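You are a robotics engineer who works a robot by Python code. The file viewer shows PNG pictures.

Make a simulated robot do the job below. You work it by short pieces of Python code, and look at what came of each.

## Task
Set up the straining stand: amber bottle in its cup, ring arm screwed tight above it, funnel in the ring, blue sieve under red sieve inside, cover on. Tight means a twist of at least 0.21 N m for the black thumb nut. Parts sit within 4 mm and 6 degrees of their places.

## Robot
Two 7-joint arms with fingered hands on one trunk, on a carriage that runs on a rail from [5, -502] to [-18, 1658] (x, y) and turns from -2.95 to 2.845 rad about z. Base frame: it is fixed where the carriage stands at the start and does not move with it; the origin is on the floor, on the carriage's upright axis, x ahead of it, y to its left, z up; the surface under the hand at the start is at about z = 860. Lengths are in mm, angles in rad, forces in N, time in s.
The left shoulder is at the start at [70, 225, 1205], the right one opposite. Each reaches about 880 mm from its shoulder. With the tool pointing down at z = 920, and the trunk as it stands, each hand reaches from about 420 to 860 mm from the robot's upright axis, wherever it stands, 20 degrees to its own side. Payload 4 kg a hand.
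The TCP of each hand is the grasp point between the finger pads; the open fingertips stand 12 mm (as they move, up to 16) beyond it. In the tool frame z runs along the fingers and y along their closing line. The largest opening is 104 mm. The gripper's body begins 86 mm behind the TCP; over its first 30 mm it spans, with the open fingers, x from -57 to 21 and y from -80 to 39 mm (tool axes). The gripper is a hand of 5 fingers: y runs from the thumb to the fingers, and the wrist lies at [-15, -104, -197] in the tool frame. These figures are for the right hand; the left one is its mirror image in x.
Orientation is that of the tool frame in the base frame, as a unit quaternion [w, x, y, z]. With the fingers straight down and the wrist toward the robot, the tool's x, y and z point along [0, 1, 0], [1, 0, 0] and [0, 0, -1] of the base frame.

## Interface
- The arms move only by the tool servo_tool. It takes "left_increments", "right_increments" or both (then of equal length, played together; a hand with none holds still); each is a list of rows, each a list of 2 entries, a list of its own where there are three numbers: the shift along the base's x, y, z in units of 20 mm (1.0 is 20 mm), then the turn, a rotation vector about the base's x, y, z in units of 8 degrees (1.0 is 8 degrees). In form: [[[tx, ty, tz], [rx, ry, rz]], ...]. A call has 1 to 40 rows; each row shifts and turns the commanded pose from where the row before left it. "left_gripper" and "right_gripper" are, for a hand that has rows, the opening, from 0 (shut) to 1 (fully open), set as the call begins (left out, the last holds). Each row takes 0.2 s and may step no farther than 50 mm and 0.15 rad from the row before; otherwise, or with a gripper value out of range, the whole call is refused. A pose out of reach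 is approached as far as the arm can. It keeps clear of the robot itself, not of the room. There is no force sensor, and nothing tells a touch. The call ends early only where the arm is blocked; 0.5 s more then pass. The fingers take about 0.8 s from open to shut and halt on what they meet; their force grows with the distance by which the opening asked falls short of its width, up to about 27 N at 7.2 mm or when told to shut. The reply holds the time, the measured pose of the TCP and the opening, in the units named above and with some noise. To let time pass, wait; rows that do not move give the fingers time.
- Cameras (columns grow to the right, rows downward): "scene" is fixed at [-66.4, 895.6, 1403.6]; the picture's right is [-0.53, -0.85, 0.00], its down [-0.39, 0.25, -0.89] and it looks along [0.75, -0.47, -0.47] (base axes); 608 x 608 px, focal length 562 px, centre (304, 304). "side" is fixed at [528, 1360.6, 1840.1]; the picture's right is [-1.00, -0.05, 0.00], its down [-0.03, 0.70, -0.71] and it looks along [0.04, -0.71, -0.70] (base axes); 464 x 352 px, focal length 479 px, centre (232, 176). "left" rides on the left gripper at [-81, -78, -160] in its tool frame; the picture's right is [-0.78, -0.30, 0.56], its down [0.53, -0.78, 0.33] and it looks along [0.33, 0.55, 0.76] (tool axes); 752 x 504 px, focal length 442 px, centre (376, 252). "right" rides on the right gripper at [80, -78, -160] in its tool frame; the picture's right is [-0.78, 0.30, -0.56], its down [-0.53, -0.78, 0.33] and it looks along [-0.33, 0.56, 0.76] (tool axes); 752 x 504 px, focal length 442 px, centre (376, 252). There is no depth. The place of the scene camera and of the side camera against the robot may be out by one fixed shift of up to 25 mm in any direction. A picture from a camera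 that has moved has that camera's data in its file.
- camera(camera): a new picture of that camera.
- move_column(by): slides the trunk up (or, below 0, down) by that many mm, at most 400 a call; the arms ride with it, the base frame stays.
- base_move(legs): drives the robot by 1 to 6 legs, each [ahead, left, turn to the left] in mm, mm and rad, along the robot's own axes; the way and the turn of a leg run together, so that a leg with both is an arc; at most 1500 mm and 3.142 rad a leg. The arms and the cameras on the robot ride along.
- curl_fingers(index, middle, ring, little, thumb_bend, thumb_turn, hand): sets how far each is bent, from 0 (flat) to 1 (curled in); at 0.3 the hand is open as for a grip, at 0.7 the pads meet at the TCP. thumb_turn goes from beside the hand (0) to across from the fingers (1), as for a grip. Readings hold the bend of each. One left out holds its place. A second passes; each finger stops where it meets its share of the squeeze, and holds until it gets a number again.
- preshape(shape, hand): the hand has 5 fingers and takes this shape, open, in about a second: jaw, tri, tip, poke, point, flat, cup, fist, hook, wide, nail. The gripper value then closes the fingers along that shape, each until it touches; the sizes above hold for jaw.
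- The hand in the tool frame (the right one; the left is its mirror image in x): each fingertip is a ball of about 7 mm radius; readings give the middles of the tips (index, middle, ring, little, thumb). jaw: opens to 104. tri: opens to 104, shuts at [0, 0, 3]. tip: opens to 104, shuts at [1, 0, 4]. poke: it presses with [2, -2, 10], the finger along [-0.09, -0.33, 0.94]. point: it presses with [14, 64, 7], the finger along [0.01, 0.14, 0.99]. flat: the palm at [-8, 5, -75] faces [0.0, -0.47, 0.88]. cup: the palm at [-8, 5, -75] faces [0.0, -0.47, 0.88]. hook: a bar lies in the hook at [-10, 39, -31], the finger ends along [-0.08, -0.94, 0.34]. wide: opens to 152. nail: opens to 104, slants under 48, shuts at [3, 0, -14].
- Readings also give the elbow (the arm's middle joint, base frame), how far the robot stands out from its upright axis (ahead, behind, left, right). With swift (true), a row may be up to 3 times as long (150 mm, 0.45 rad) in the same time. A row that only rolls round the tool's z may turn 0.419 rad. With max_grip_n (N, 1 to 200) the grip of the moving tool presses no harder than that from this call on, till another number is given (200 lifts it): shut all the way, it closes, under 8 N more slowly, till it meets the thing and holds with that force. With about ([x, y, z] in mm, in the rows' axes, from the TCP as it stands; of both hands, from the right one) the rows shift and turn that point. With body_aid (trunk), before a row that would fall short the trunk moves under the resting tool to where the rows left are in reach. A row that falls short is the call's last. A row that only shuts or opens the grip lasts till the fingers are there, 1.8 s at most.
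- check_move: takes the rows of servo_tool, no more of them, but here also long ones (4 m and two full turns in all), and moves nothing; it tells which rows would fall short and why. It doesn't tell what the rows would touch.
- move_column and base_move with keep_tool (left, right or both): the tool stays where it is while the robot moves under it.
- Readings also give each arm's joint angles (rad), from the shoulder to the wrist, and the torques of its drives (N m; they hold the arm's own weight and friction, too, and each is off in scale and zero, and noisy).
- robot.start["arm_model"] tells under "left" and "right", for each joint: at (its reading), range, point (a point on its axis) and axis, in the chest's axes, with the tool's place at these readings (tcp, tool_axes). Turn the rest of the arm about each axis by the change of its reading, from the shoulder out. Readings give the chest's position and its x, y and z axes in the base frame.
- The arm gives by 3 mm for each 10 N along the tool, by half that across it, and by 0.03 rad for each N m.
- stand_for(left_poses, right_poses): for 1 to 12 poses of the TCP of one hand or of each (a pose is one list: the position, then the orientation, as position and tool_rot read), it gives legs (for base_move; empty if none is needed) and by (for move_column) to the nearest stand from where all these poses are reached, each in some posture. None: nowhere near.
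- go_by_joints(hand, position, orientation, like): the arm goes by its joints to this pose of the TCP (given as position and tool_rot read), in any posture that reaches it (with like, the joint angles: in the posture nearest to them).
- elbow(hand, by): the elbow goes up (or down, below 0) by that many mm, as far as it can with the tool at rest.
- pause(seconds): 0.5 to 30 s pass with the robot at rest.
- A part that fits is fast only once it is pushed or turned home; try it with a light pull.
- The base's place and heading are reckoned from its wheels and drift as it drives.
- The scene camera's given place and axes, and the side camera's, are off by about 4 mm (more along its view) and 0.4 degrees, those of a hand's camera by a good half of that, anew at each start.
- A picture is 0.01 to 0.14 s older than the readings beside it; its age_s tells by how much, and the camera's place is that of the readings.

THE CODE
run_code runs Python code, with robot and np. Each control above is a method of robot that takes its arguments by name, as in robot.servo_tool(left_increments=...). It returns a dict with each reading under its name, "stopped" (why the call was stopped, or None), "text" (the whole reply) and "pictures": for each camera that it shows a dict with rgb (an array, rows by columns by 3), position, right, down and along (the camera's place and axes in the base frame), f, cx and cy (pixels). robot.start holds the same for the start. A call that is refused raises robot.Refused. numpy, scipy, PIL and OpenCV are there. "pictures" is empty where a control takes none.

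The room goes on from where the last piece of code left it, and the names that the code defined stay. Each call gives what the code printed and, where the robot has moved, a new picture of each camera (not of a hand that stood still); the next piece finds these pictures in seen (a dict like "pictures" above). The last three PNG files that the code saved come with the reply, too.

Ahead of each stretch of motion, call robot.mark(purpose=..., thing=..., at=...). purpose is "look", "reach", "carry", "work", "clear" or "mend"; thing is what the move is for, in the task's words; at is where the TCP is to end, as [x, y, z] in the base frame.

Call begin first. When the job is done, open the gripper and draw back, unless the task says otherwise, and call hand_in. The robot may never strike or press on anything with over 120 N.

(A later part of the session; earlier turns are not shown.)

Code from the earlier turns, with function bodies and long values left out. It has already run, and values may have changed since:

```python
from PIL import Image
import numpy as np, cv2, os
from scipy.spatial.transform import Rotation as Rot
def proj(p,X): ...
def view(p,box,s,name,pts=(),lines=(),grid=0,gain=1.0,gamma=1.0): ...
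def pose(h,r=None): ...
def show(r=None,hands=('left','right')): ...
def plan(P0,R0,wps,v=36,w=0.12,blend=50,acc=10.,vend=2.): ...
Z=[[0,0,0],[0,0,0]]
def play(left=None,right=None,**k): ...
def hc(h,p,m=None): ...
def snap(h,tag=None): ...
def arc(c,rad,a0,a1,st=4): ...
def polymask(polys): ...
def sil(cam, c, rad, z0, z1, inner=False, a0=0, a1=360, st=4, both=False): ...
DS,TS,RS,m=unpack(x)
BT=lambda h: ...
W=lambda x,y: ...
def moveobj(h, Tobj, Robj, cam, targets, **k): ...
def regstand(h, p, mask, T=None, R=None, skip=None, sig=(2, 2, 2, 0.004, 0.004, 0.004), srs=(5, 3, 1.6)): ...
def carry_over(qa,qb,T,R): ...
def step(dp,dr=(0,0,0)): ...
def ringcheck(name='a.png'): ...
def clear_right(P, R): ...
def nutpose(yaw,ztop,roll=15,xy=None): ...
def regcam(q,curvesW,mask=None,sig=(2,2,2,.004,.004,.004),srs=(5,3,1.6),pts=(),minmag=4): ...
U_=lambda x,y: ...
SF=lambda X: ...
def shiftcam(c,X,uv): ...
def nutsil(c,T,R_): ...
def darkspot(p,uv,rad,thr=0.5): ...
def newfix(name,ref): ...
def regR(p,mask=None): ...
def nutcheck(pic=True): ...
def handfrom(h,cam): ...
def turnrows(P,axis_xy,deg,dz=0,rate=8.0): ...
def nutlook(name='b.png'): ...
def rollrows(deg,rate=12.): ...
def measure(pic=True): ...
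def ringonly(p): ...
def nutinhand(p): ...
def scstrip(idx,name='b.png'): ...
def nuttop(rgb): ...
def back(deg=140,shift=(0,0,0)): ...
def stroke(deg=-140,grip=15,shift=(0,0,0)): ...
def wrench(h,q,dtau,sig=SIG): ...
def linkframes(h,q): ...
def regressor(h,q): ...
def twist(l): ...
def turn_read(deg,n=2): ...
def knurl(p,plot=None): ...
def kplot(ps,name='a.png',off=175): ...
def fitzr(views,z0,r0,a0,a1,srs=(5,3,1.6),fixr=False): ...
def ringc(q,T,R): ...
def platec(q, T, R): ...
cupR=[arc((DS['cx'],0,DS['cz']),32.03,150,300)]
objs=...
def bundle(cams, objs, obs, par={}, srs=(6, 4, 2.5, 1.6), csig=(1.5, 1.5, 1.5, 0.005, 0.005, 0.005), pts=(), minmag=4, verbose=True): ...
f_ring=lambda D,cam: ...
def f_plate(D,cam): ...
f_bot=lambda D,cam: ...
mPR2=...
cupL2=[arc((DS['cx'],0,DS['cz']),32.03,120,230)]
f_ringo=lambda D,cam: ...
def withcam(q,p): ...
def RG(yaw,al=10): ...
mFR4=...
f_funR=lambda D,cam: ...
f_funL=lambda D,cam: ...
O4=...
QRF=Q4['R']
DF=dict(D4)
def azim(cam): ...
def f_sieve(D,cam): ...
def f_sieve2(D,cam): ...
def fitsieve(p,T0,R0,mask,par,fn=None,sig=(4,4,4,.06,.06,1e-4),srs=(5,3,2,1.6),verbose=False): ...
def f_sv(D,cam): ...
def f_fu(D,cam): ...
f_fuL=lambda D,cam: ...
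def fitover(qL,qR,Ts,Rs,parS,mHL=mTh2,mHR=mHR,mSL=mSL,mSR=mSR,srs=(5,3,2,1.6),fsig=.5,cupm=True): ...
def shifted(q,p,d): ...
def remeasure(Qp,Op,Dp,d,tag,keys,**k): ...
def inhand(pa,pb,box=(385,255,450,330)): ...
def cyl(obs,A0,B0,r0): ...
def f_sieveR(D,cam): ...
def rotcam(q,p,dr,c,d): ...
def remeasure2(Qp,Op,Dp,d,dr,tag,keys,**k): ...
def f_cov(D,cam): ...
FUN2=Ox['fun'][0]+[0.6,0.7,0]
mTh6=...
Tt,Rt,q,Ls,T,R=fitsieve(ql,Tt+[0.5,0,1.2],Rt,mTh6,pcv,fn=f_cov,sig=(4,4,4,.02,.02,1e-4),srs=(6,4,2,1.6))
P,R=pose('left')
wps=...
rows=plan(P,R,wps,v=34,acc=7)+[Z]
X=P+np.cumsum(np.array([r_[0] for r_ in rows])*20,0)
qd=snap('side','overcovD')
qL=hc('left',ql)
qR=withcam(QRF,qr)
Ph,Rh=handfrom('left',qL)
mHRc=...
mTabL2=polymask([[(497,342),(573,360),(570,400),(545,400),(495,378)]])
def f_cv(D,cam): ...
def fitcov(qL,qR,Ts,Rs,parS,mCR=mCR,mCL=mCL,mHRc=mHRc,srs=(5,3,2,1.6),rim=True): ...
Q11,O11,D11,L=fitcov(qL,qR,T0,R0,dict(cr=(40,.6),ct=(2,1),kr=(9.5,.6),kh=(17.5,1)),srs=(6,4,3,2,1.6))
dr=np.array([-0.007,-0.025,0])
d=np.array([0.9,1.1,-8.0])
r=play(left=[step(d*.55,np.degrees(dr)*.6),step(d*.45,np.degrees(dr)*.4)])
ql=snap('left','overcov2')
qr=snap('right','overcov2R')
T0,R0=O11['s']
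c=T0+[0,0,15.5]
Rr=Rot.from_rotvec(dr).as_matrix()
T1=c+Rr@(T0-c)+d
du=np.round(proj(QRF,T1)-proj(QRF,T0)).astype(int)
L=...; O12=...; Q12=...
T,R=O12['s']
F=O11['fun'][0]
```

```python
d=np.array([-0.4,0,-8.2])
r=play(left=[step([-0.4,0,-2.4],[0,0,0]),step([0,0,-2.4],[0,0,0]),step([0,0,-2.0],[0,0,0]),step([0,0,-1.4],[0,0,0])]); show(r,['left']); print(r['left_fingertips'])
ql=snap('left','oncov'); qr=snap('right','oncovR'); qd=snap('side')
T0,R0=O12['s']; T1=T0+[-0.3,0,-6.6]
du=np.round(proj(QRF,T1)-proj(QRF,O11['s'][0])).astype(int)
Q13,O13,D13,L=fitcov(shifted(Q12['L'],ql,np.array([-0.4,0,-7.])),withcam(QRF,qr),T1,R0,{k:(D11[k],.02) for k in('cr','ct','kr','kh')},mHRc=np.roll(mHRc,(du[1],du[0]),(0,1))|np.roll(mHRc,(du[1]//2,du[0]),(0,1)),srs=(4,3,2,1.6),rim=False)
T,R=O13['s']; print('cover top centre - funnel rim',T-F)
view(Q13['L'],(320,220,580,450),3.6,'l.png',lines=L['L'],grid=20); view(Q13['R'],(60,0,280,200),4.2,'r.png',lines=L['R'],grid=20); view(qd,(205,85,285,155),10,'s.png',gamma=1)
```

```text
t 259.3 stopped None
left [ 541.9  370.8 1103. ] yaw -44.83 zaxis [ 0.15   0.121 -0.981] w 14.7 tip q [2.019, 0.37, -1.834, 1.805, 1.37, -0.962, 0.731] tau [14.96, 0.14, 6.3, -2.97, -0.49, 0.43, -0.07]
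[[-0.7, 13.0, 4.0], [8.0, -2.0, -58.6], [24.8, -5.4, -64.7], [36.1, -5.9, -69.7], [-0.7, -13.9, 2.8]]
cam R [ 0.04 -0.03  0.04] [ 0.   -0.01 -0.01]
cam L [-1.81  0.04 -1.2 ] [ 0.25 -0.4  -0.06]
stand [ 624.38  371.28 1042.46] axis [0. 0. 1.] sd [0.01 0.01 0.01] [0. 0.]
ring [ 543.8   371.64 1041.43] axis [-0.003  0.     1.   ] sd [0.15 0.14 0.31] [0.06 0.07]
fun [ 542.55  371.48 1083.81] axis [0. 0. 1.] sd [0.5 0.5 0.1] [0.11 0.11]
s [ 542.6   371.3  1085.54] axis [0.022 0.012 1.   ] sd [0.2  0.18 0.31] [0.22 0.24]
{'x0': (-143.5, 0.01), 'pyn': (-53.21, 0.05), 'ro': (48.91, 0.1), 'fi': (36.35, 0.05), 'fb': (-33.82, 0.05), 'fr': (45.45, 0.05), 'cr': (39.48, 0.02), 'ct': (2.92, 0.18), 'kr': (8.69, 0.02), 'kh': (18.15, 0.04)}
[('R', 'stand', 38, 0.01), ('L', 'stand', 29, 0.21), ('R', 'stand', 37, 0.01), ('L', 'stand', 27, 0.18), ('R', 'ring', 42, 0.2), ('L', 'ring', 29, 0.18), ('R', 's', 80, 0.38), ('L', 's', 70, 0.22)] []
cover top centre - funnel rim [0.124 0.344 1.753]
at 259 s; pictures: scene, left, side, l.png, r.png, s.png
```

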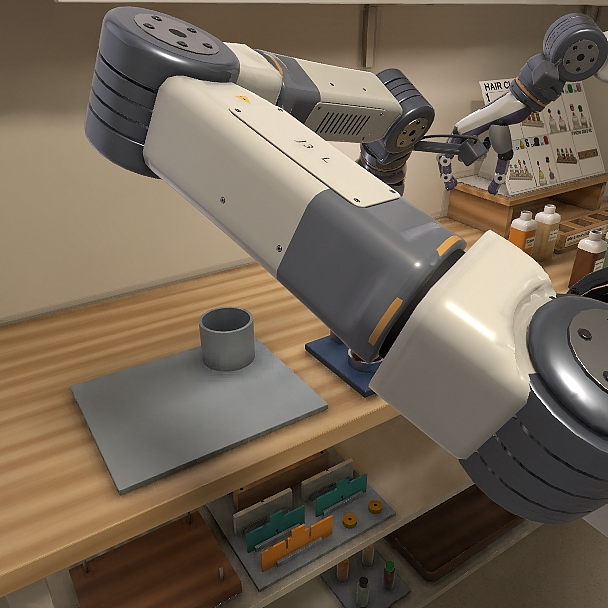

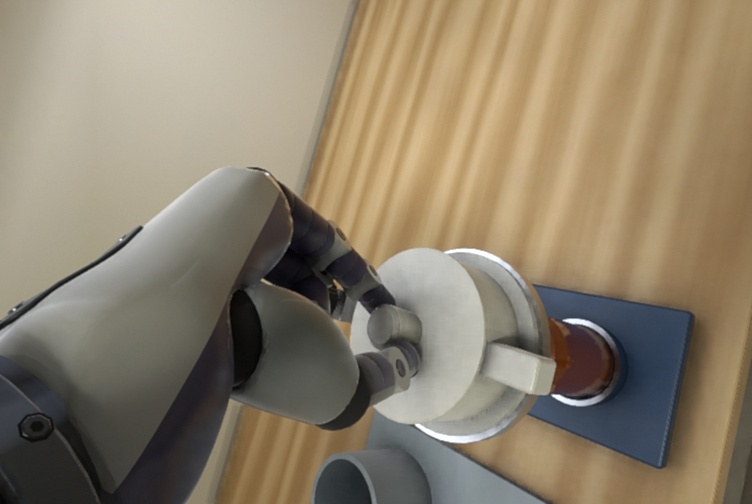

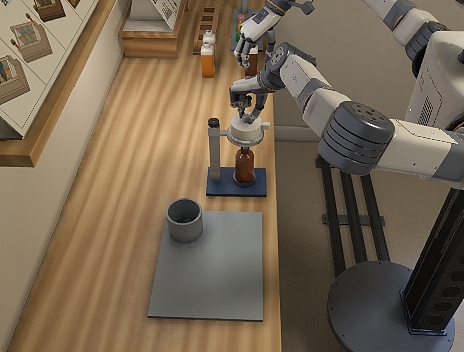

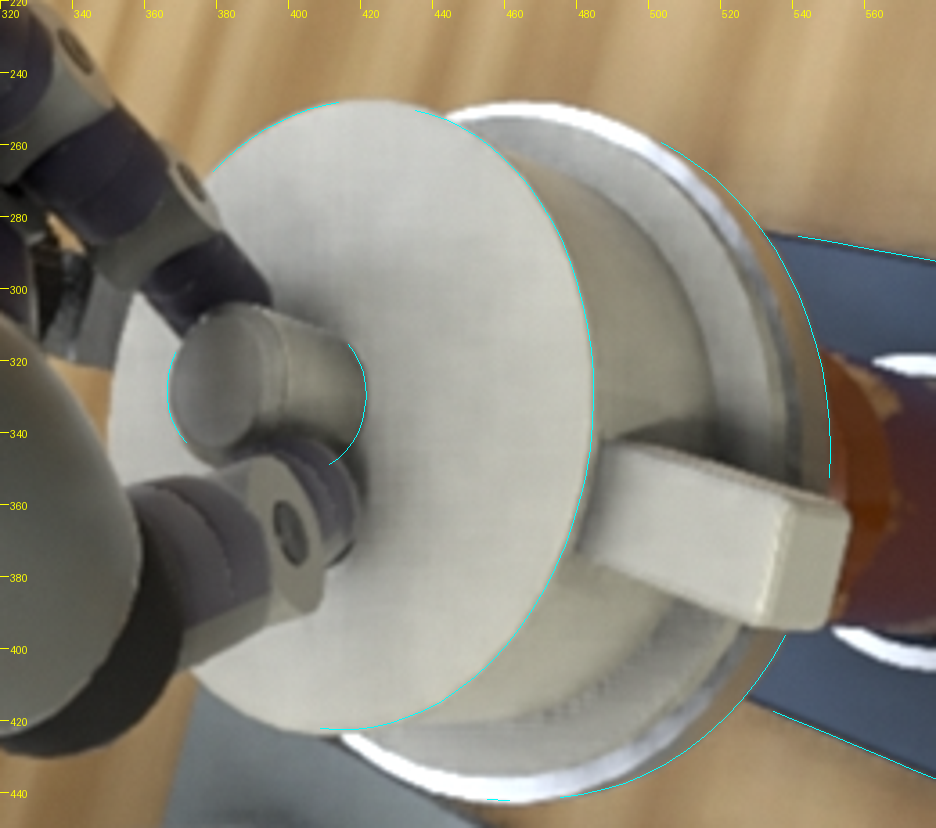

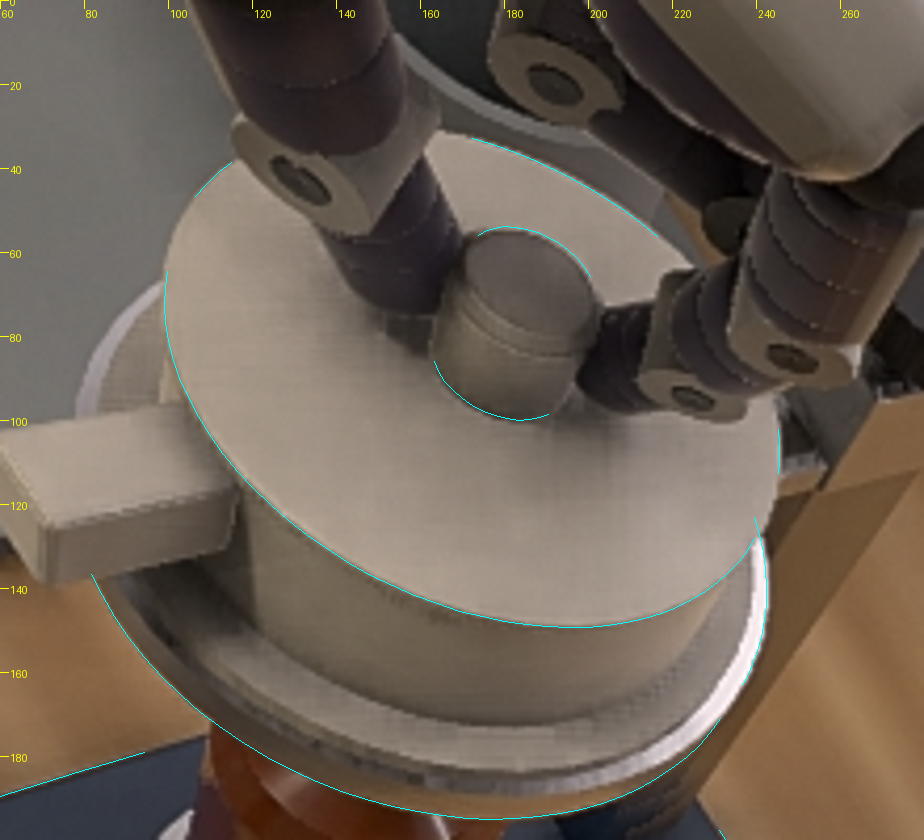

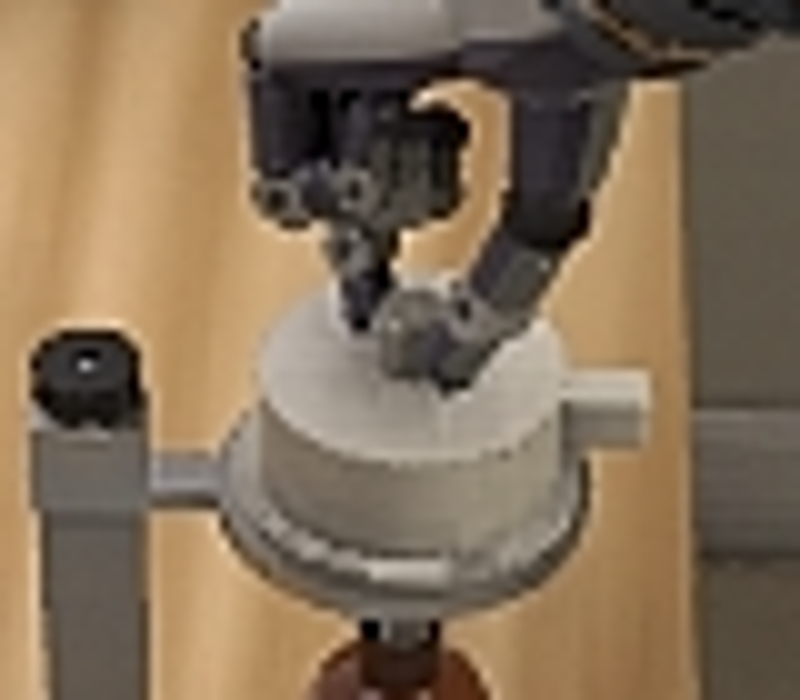

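```python
P,R=pose('left')
wps=[dict(p=P+[0,0,70],R=R,b=35,v=22),dict(p=[520,570,1190],R=RG(-40,4))]
rows=[step([0,0,0.8],[0,0,0]),step([0,0,0.8],[0,0,0])]+plan(P,R,wps,v=36,acc=7)
rr=robot.check_move(left_increments=rows); print(rr['text'][:80])
if 'every row' in rr['text']:
    robot.mark(purpose='clear',thing='cover',at=[520,570,1190])
    r=play(left=rows,left_gripper=0.5,max_grip_n=200); show(r)
    ql=snap('left','end'); qr=snap('right','endR'); qd=snap('side','endD'); qs=snap('scene','endS')
    view(qr,(20,0,320,320),3,'r.png',grid=20); view(qd,(195,95,285,205),8,'d.png'); view(qs,(290,200,440,400),4.5,'s.png')
```

```text
every row is in reach
left fingertips at the last pose, as now bent (base frame)
t 263.6 stopped None
left [ 521.4  571.9 1188.1] yaw -39.70 zaxis [ 0.047  0.046 -0.998] w 53.4 tip q [2.122, 0.929, -1.717, 1.902, 1.731, -1.136, 0.3] tau [12.66, -2.93, 6.56, -2.5, -0.38, 0.87, 0.07]
right [ 522.   199.9 1159.2] yaw 29.90 zaxis [ 0.005 -0.003 -1.   ] w 48.5 tri q [2.012, 1.054, -1.651, 1.965, -1.524, 1.173, -2.698] tau [12.6, -5.02, 6.96, -1.68, -0.13, -0.74, 0.21]
at 264 s; pictures: scene, left, side, r.png, d.png, s.png
```

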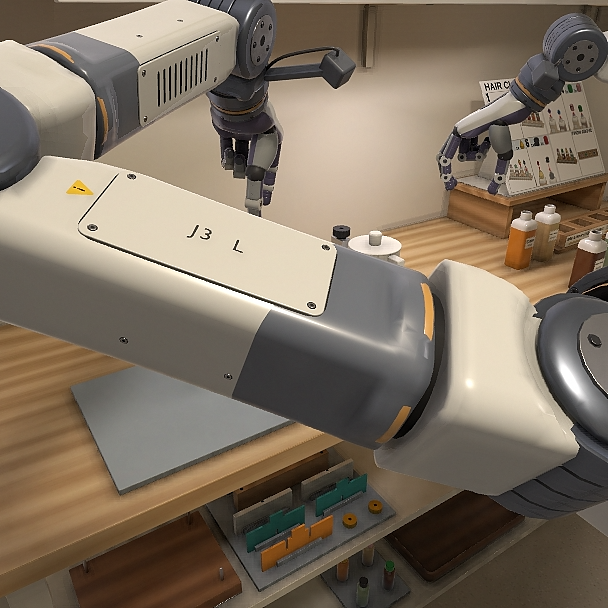

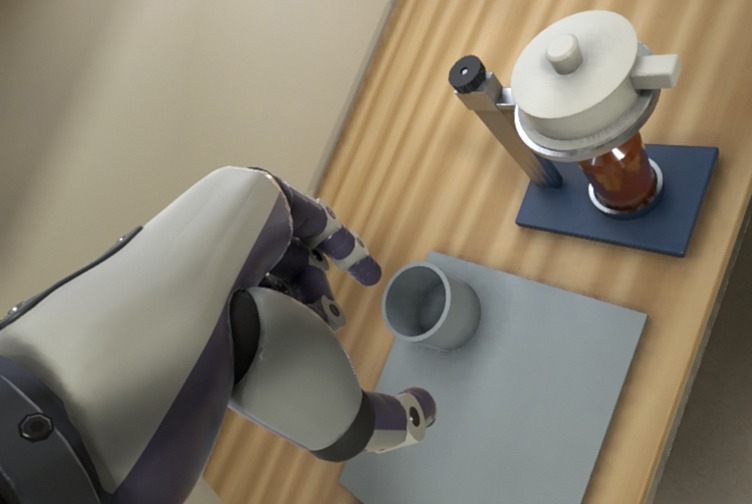

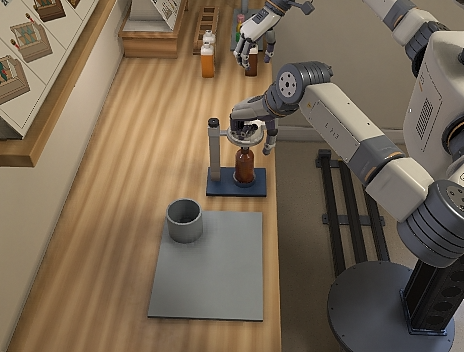

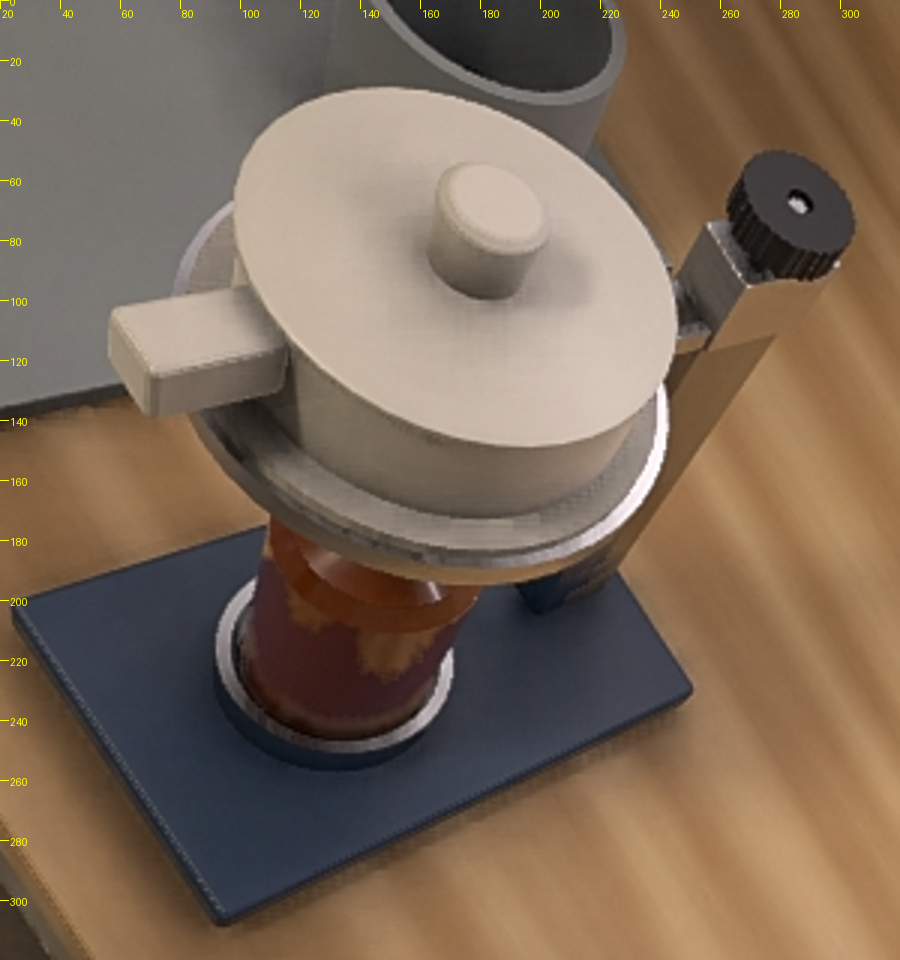

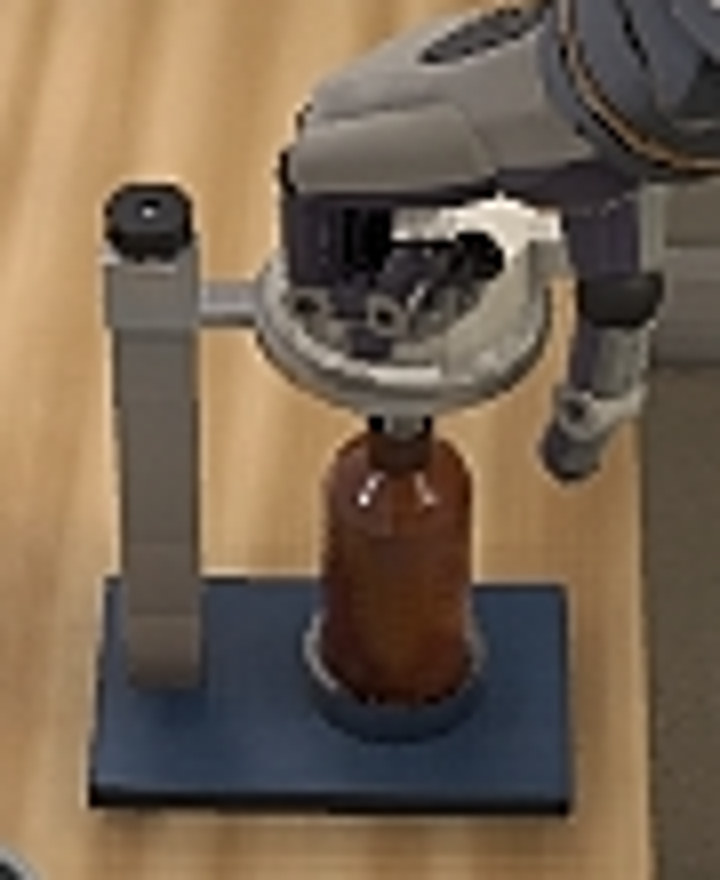

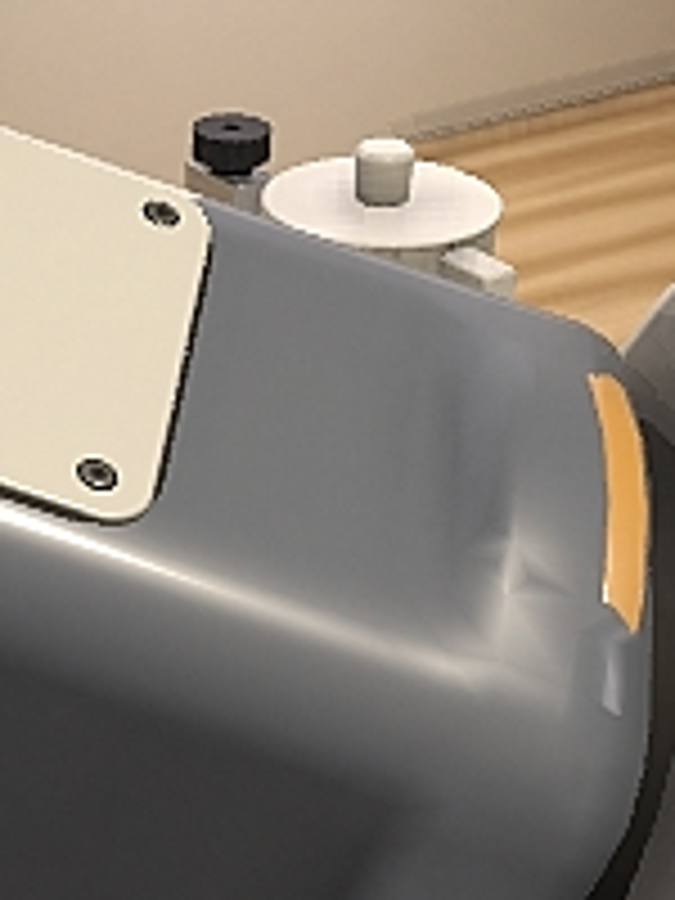

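```python
qL=hc('left',ql); qR=withcam(QRF,qr)
mLs=polymask([[(508,60),(540,15),(610,5),(645,40),(685,52),(680,92),(662,95),(655,125),(668,185),(650,215),(600,218),(580,170),(570,195),(535,190),(455,100),(445,60),(480,50)]])
mLr=polymask([[(508,60),(540,15),(610,5),(645,40),(685,52),(680,92),(640,94),(620,125),(570,145),(525,125),(512,100)]])
def f_c2(D,cam):
    a=azim(cam); return [arc((0,0,0),D['cr'],a+96,a+264),arc((0,0,-D['ct']),D['cr'],a-80,a+80),arc((0,0,0),D['kr'],a-60,a+60,10),arc((0,0,D['kh']),D['kr']-.6,a+110,a+250,10)]
def f_f2(D,cam):
    a=azim(cam); return [arc((0,0,D['ft']),D['fo'],a-12,a+60),arc((0,0,D['fb']),D['fr'],a-12,a+60)]
def f_f2L(D,cam):
    a=azim(cam); return [arc((0,0,D['ft']),D['fo'],a-60,a+20),arc((0,0,D['fb']),D['fr'],a-60,a+20)]
par=dict(x0=(-143.5,.01),pyn=(DF['pyn'],.05),ro=(DF['ro'],.05),fb=(DF['fb'],.05),fr=(DF['fr'],.05),ft=(-29.8,.5),fo=(38.4,.3),cr=(39.5,.1),ct=(1.5,1),kr=(8.7,.1),kh=(18.15,.2))
ob=dict(stand=objs['stand'],ring=(O4['ring'][0],np.eye(3),(1,1,1,.01,.01,1e-4)),fun=(F,np.eye(3),(2,2,2,.02,.02,1e-4)),s=(F+[0,0,2.5],np.eye(3),(3,3,3,.05,.05,1e-4)))
cupLe=[arc((DS['cx'],0,DS['cz']),32.03,70,200)]
obs=[('R','stand',f_plate,mPR2|mFR4),('L','stand',f_plate,mLs),('R','stand',lambda D,c:cupR,None),('L','stand',lambda D,c:cupLe,None),('R','ring',f_ringo,mFR4),('L','ring',lambda D,c:sil(c,(0,0),D['ro'],0,7,False,50,200),mLr),('R','fun',f_f2,None),('L','fun',f_f2L,None),('R','s',f_c2,None),('L','s',f_c2,None)]
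Qe,Oe,De,L=bundle(dict(R=qR,L=qL),ob,obs,par,srs=(5,3,2,1.6),csig=dict(R=(.3,.3,.3,.001,.001,.001),L=(2,2,2,.005,.005,.005)),minmag=3)
print('cover-funnel',Oe['s'][0]-Oe['fun'][0],'funnel-ring',Oe['fun'][0]-Oe['ring'][0])
view(Qe['L'],(440,0,730,270),3.3,'l.png',lines=L['L']); view(Qe['R'],(50,15,310,205),3.6,'r.png',lines=L['R'])
s0=robot.start['pictures']['side']['rgb']; Image.fromarray(np.hstack([s0,qd['rgb']])).resize((1392,528),Image.BICUBIC).save('s.png')
```

```text
cam R [ 0.08  0.02 -0.05] [-0.   -0.03 -0.01]
cam L [ 6.07  7.64 -2.51] [-0.36  0.03 -1.97]
stand [ 624.38  371.28 1042.45] axis [ 0. -0.  1.] sd [0.01 0.01 0.01] [0. 0.]
ring [ 543.54  371.04 1042.12] axis [-0.014  0.002  1.   ] sd [0.3  0.24 0.55] [0.44 0.46]
fun [ 542.41  371.44 1086.42] axis [-0.018  0.044  0.999] sd [0.49 0.33 0.65] [0.86 1.69]
s [ 541.66  370.59 1086.37] axis [0.002 0.004 1.   ] sd [0.27 0.26 0.4 ] [0.13 0.15]
{'x0': (-143.5, 0.01), 'pyn': (-53.21, 0.05), 'ro': (48.63, 0.05), 'fb': (-33.82, 0.05), 'fr': (45.45, 0.05), 'ft': (-32.97, 0.72), 'fo': (38.6, 0.36), 'cr': (39.6, 0.09), 'ct': (0.77, 0.27), 'kr': (8.55, 0.11), 'kh': (17.88, 0.25)}
[('R', 'stand', 38, 0.01), ('L', 'stand', 38, 0.34), ('R', 'stand', 37, 0.01), ('L', 'stand', 32, 0.18), ('R', 'ring', 42, 0.17), ('L', 'ring', 34, 0.18), ('R', 'fun', 36, 0.23), ('L', 'fun', 40, 0.43), ('R', 's', 108, 0.02), ('L', 's', 104, 0.02)] []
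cover-funnel [-0.75  -0.848 -0.047] funnel-ring [-1.129  0.391 44.301]
at 264 s; pictures: l.png, r.png, s.png
```

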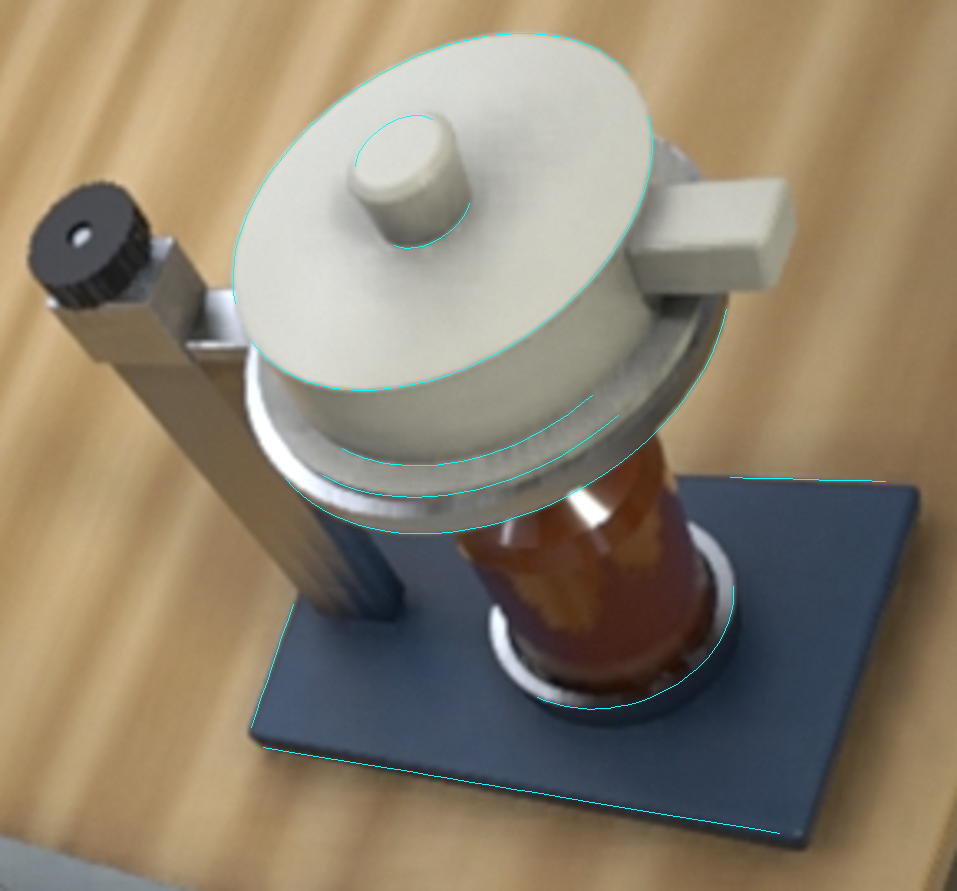

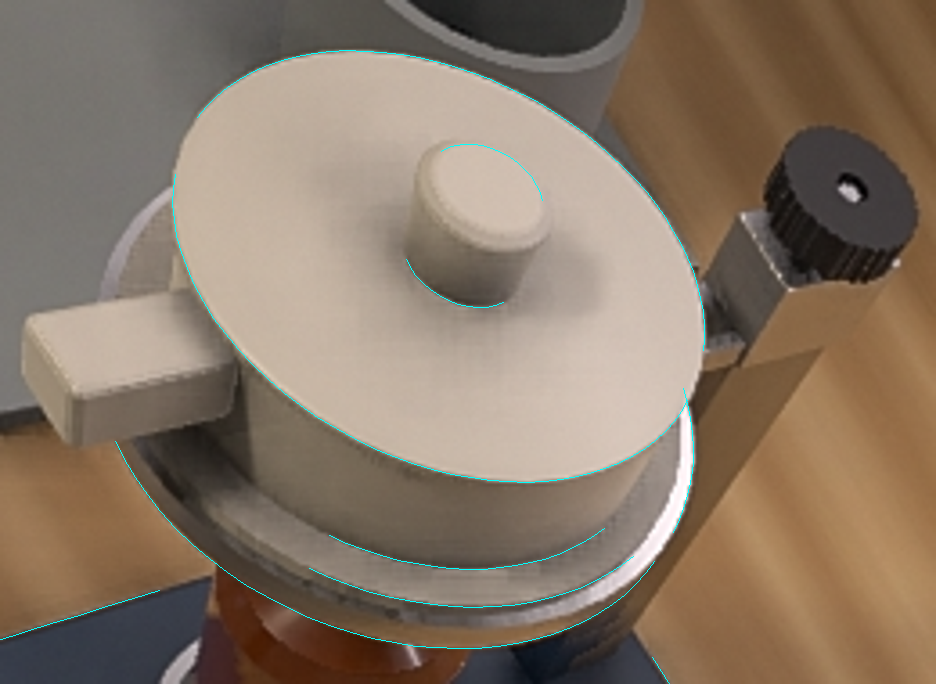

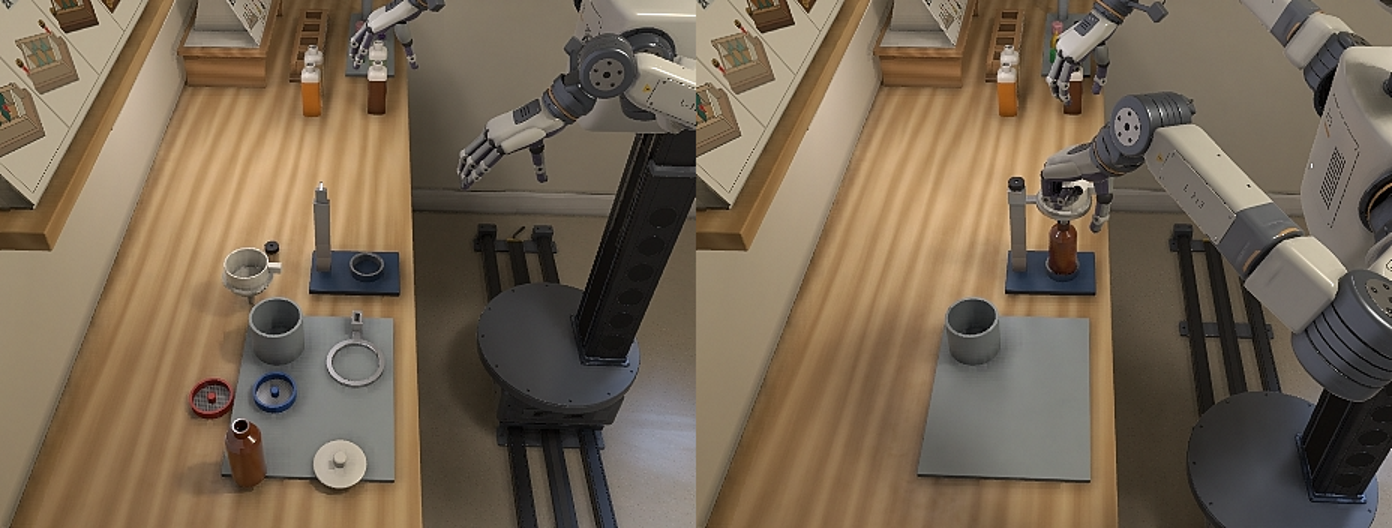

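Request:
hand_in()

```text
Handed in.
```

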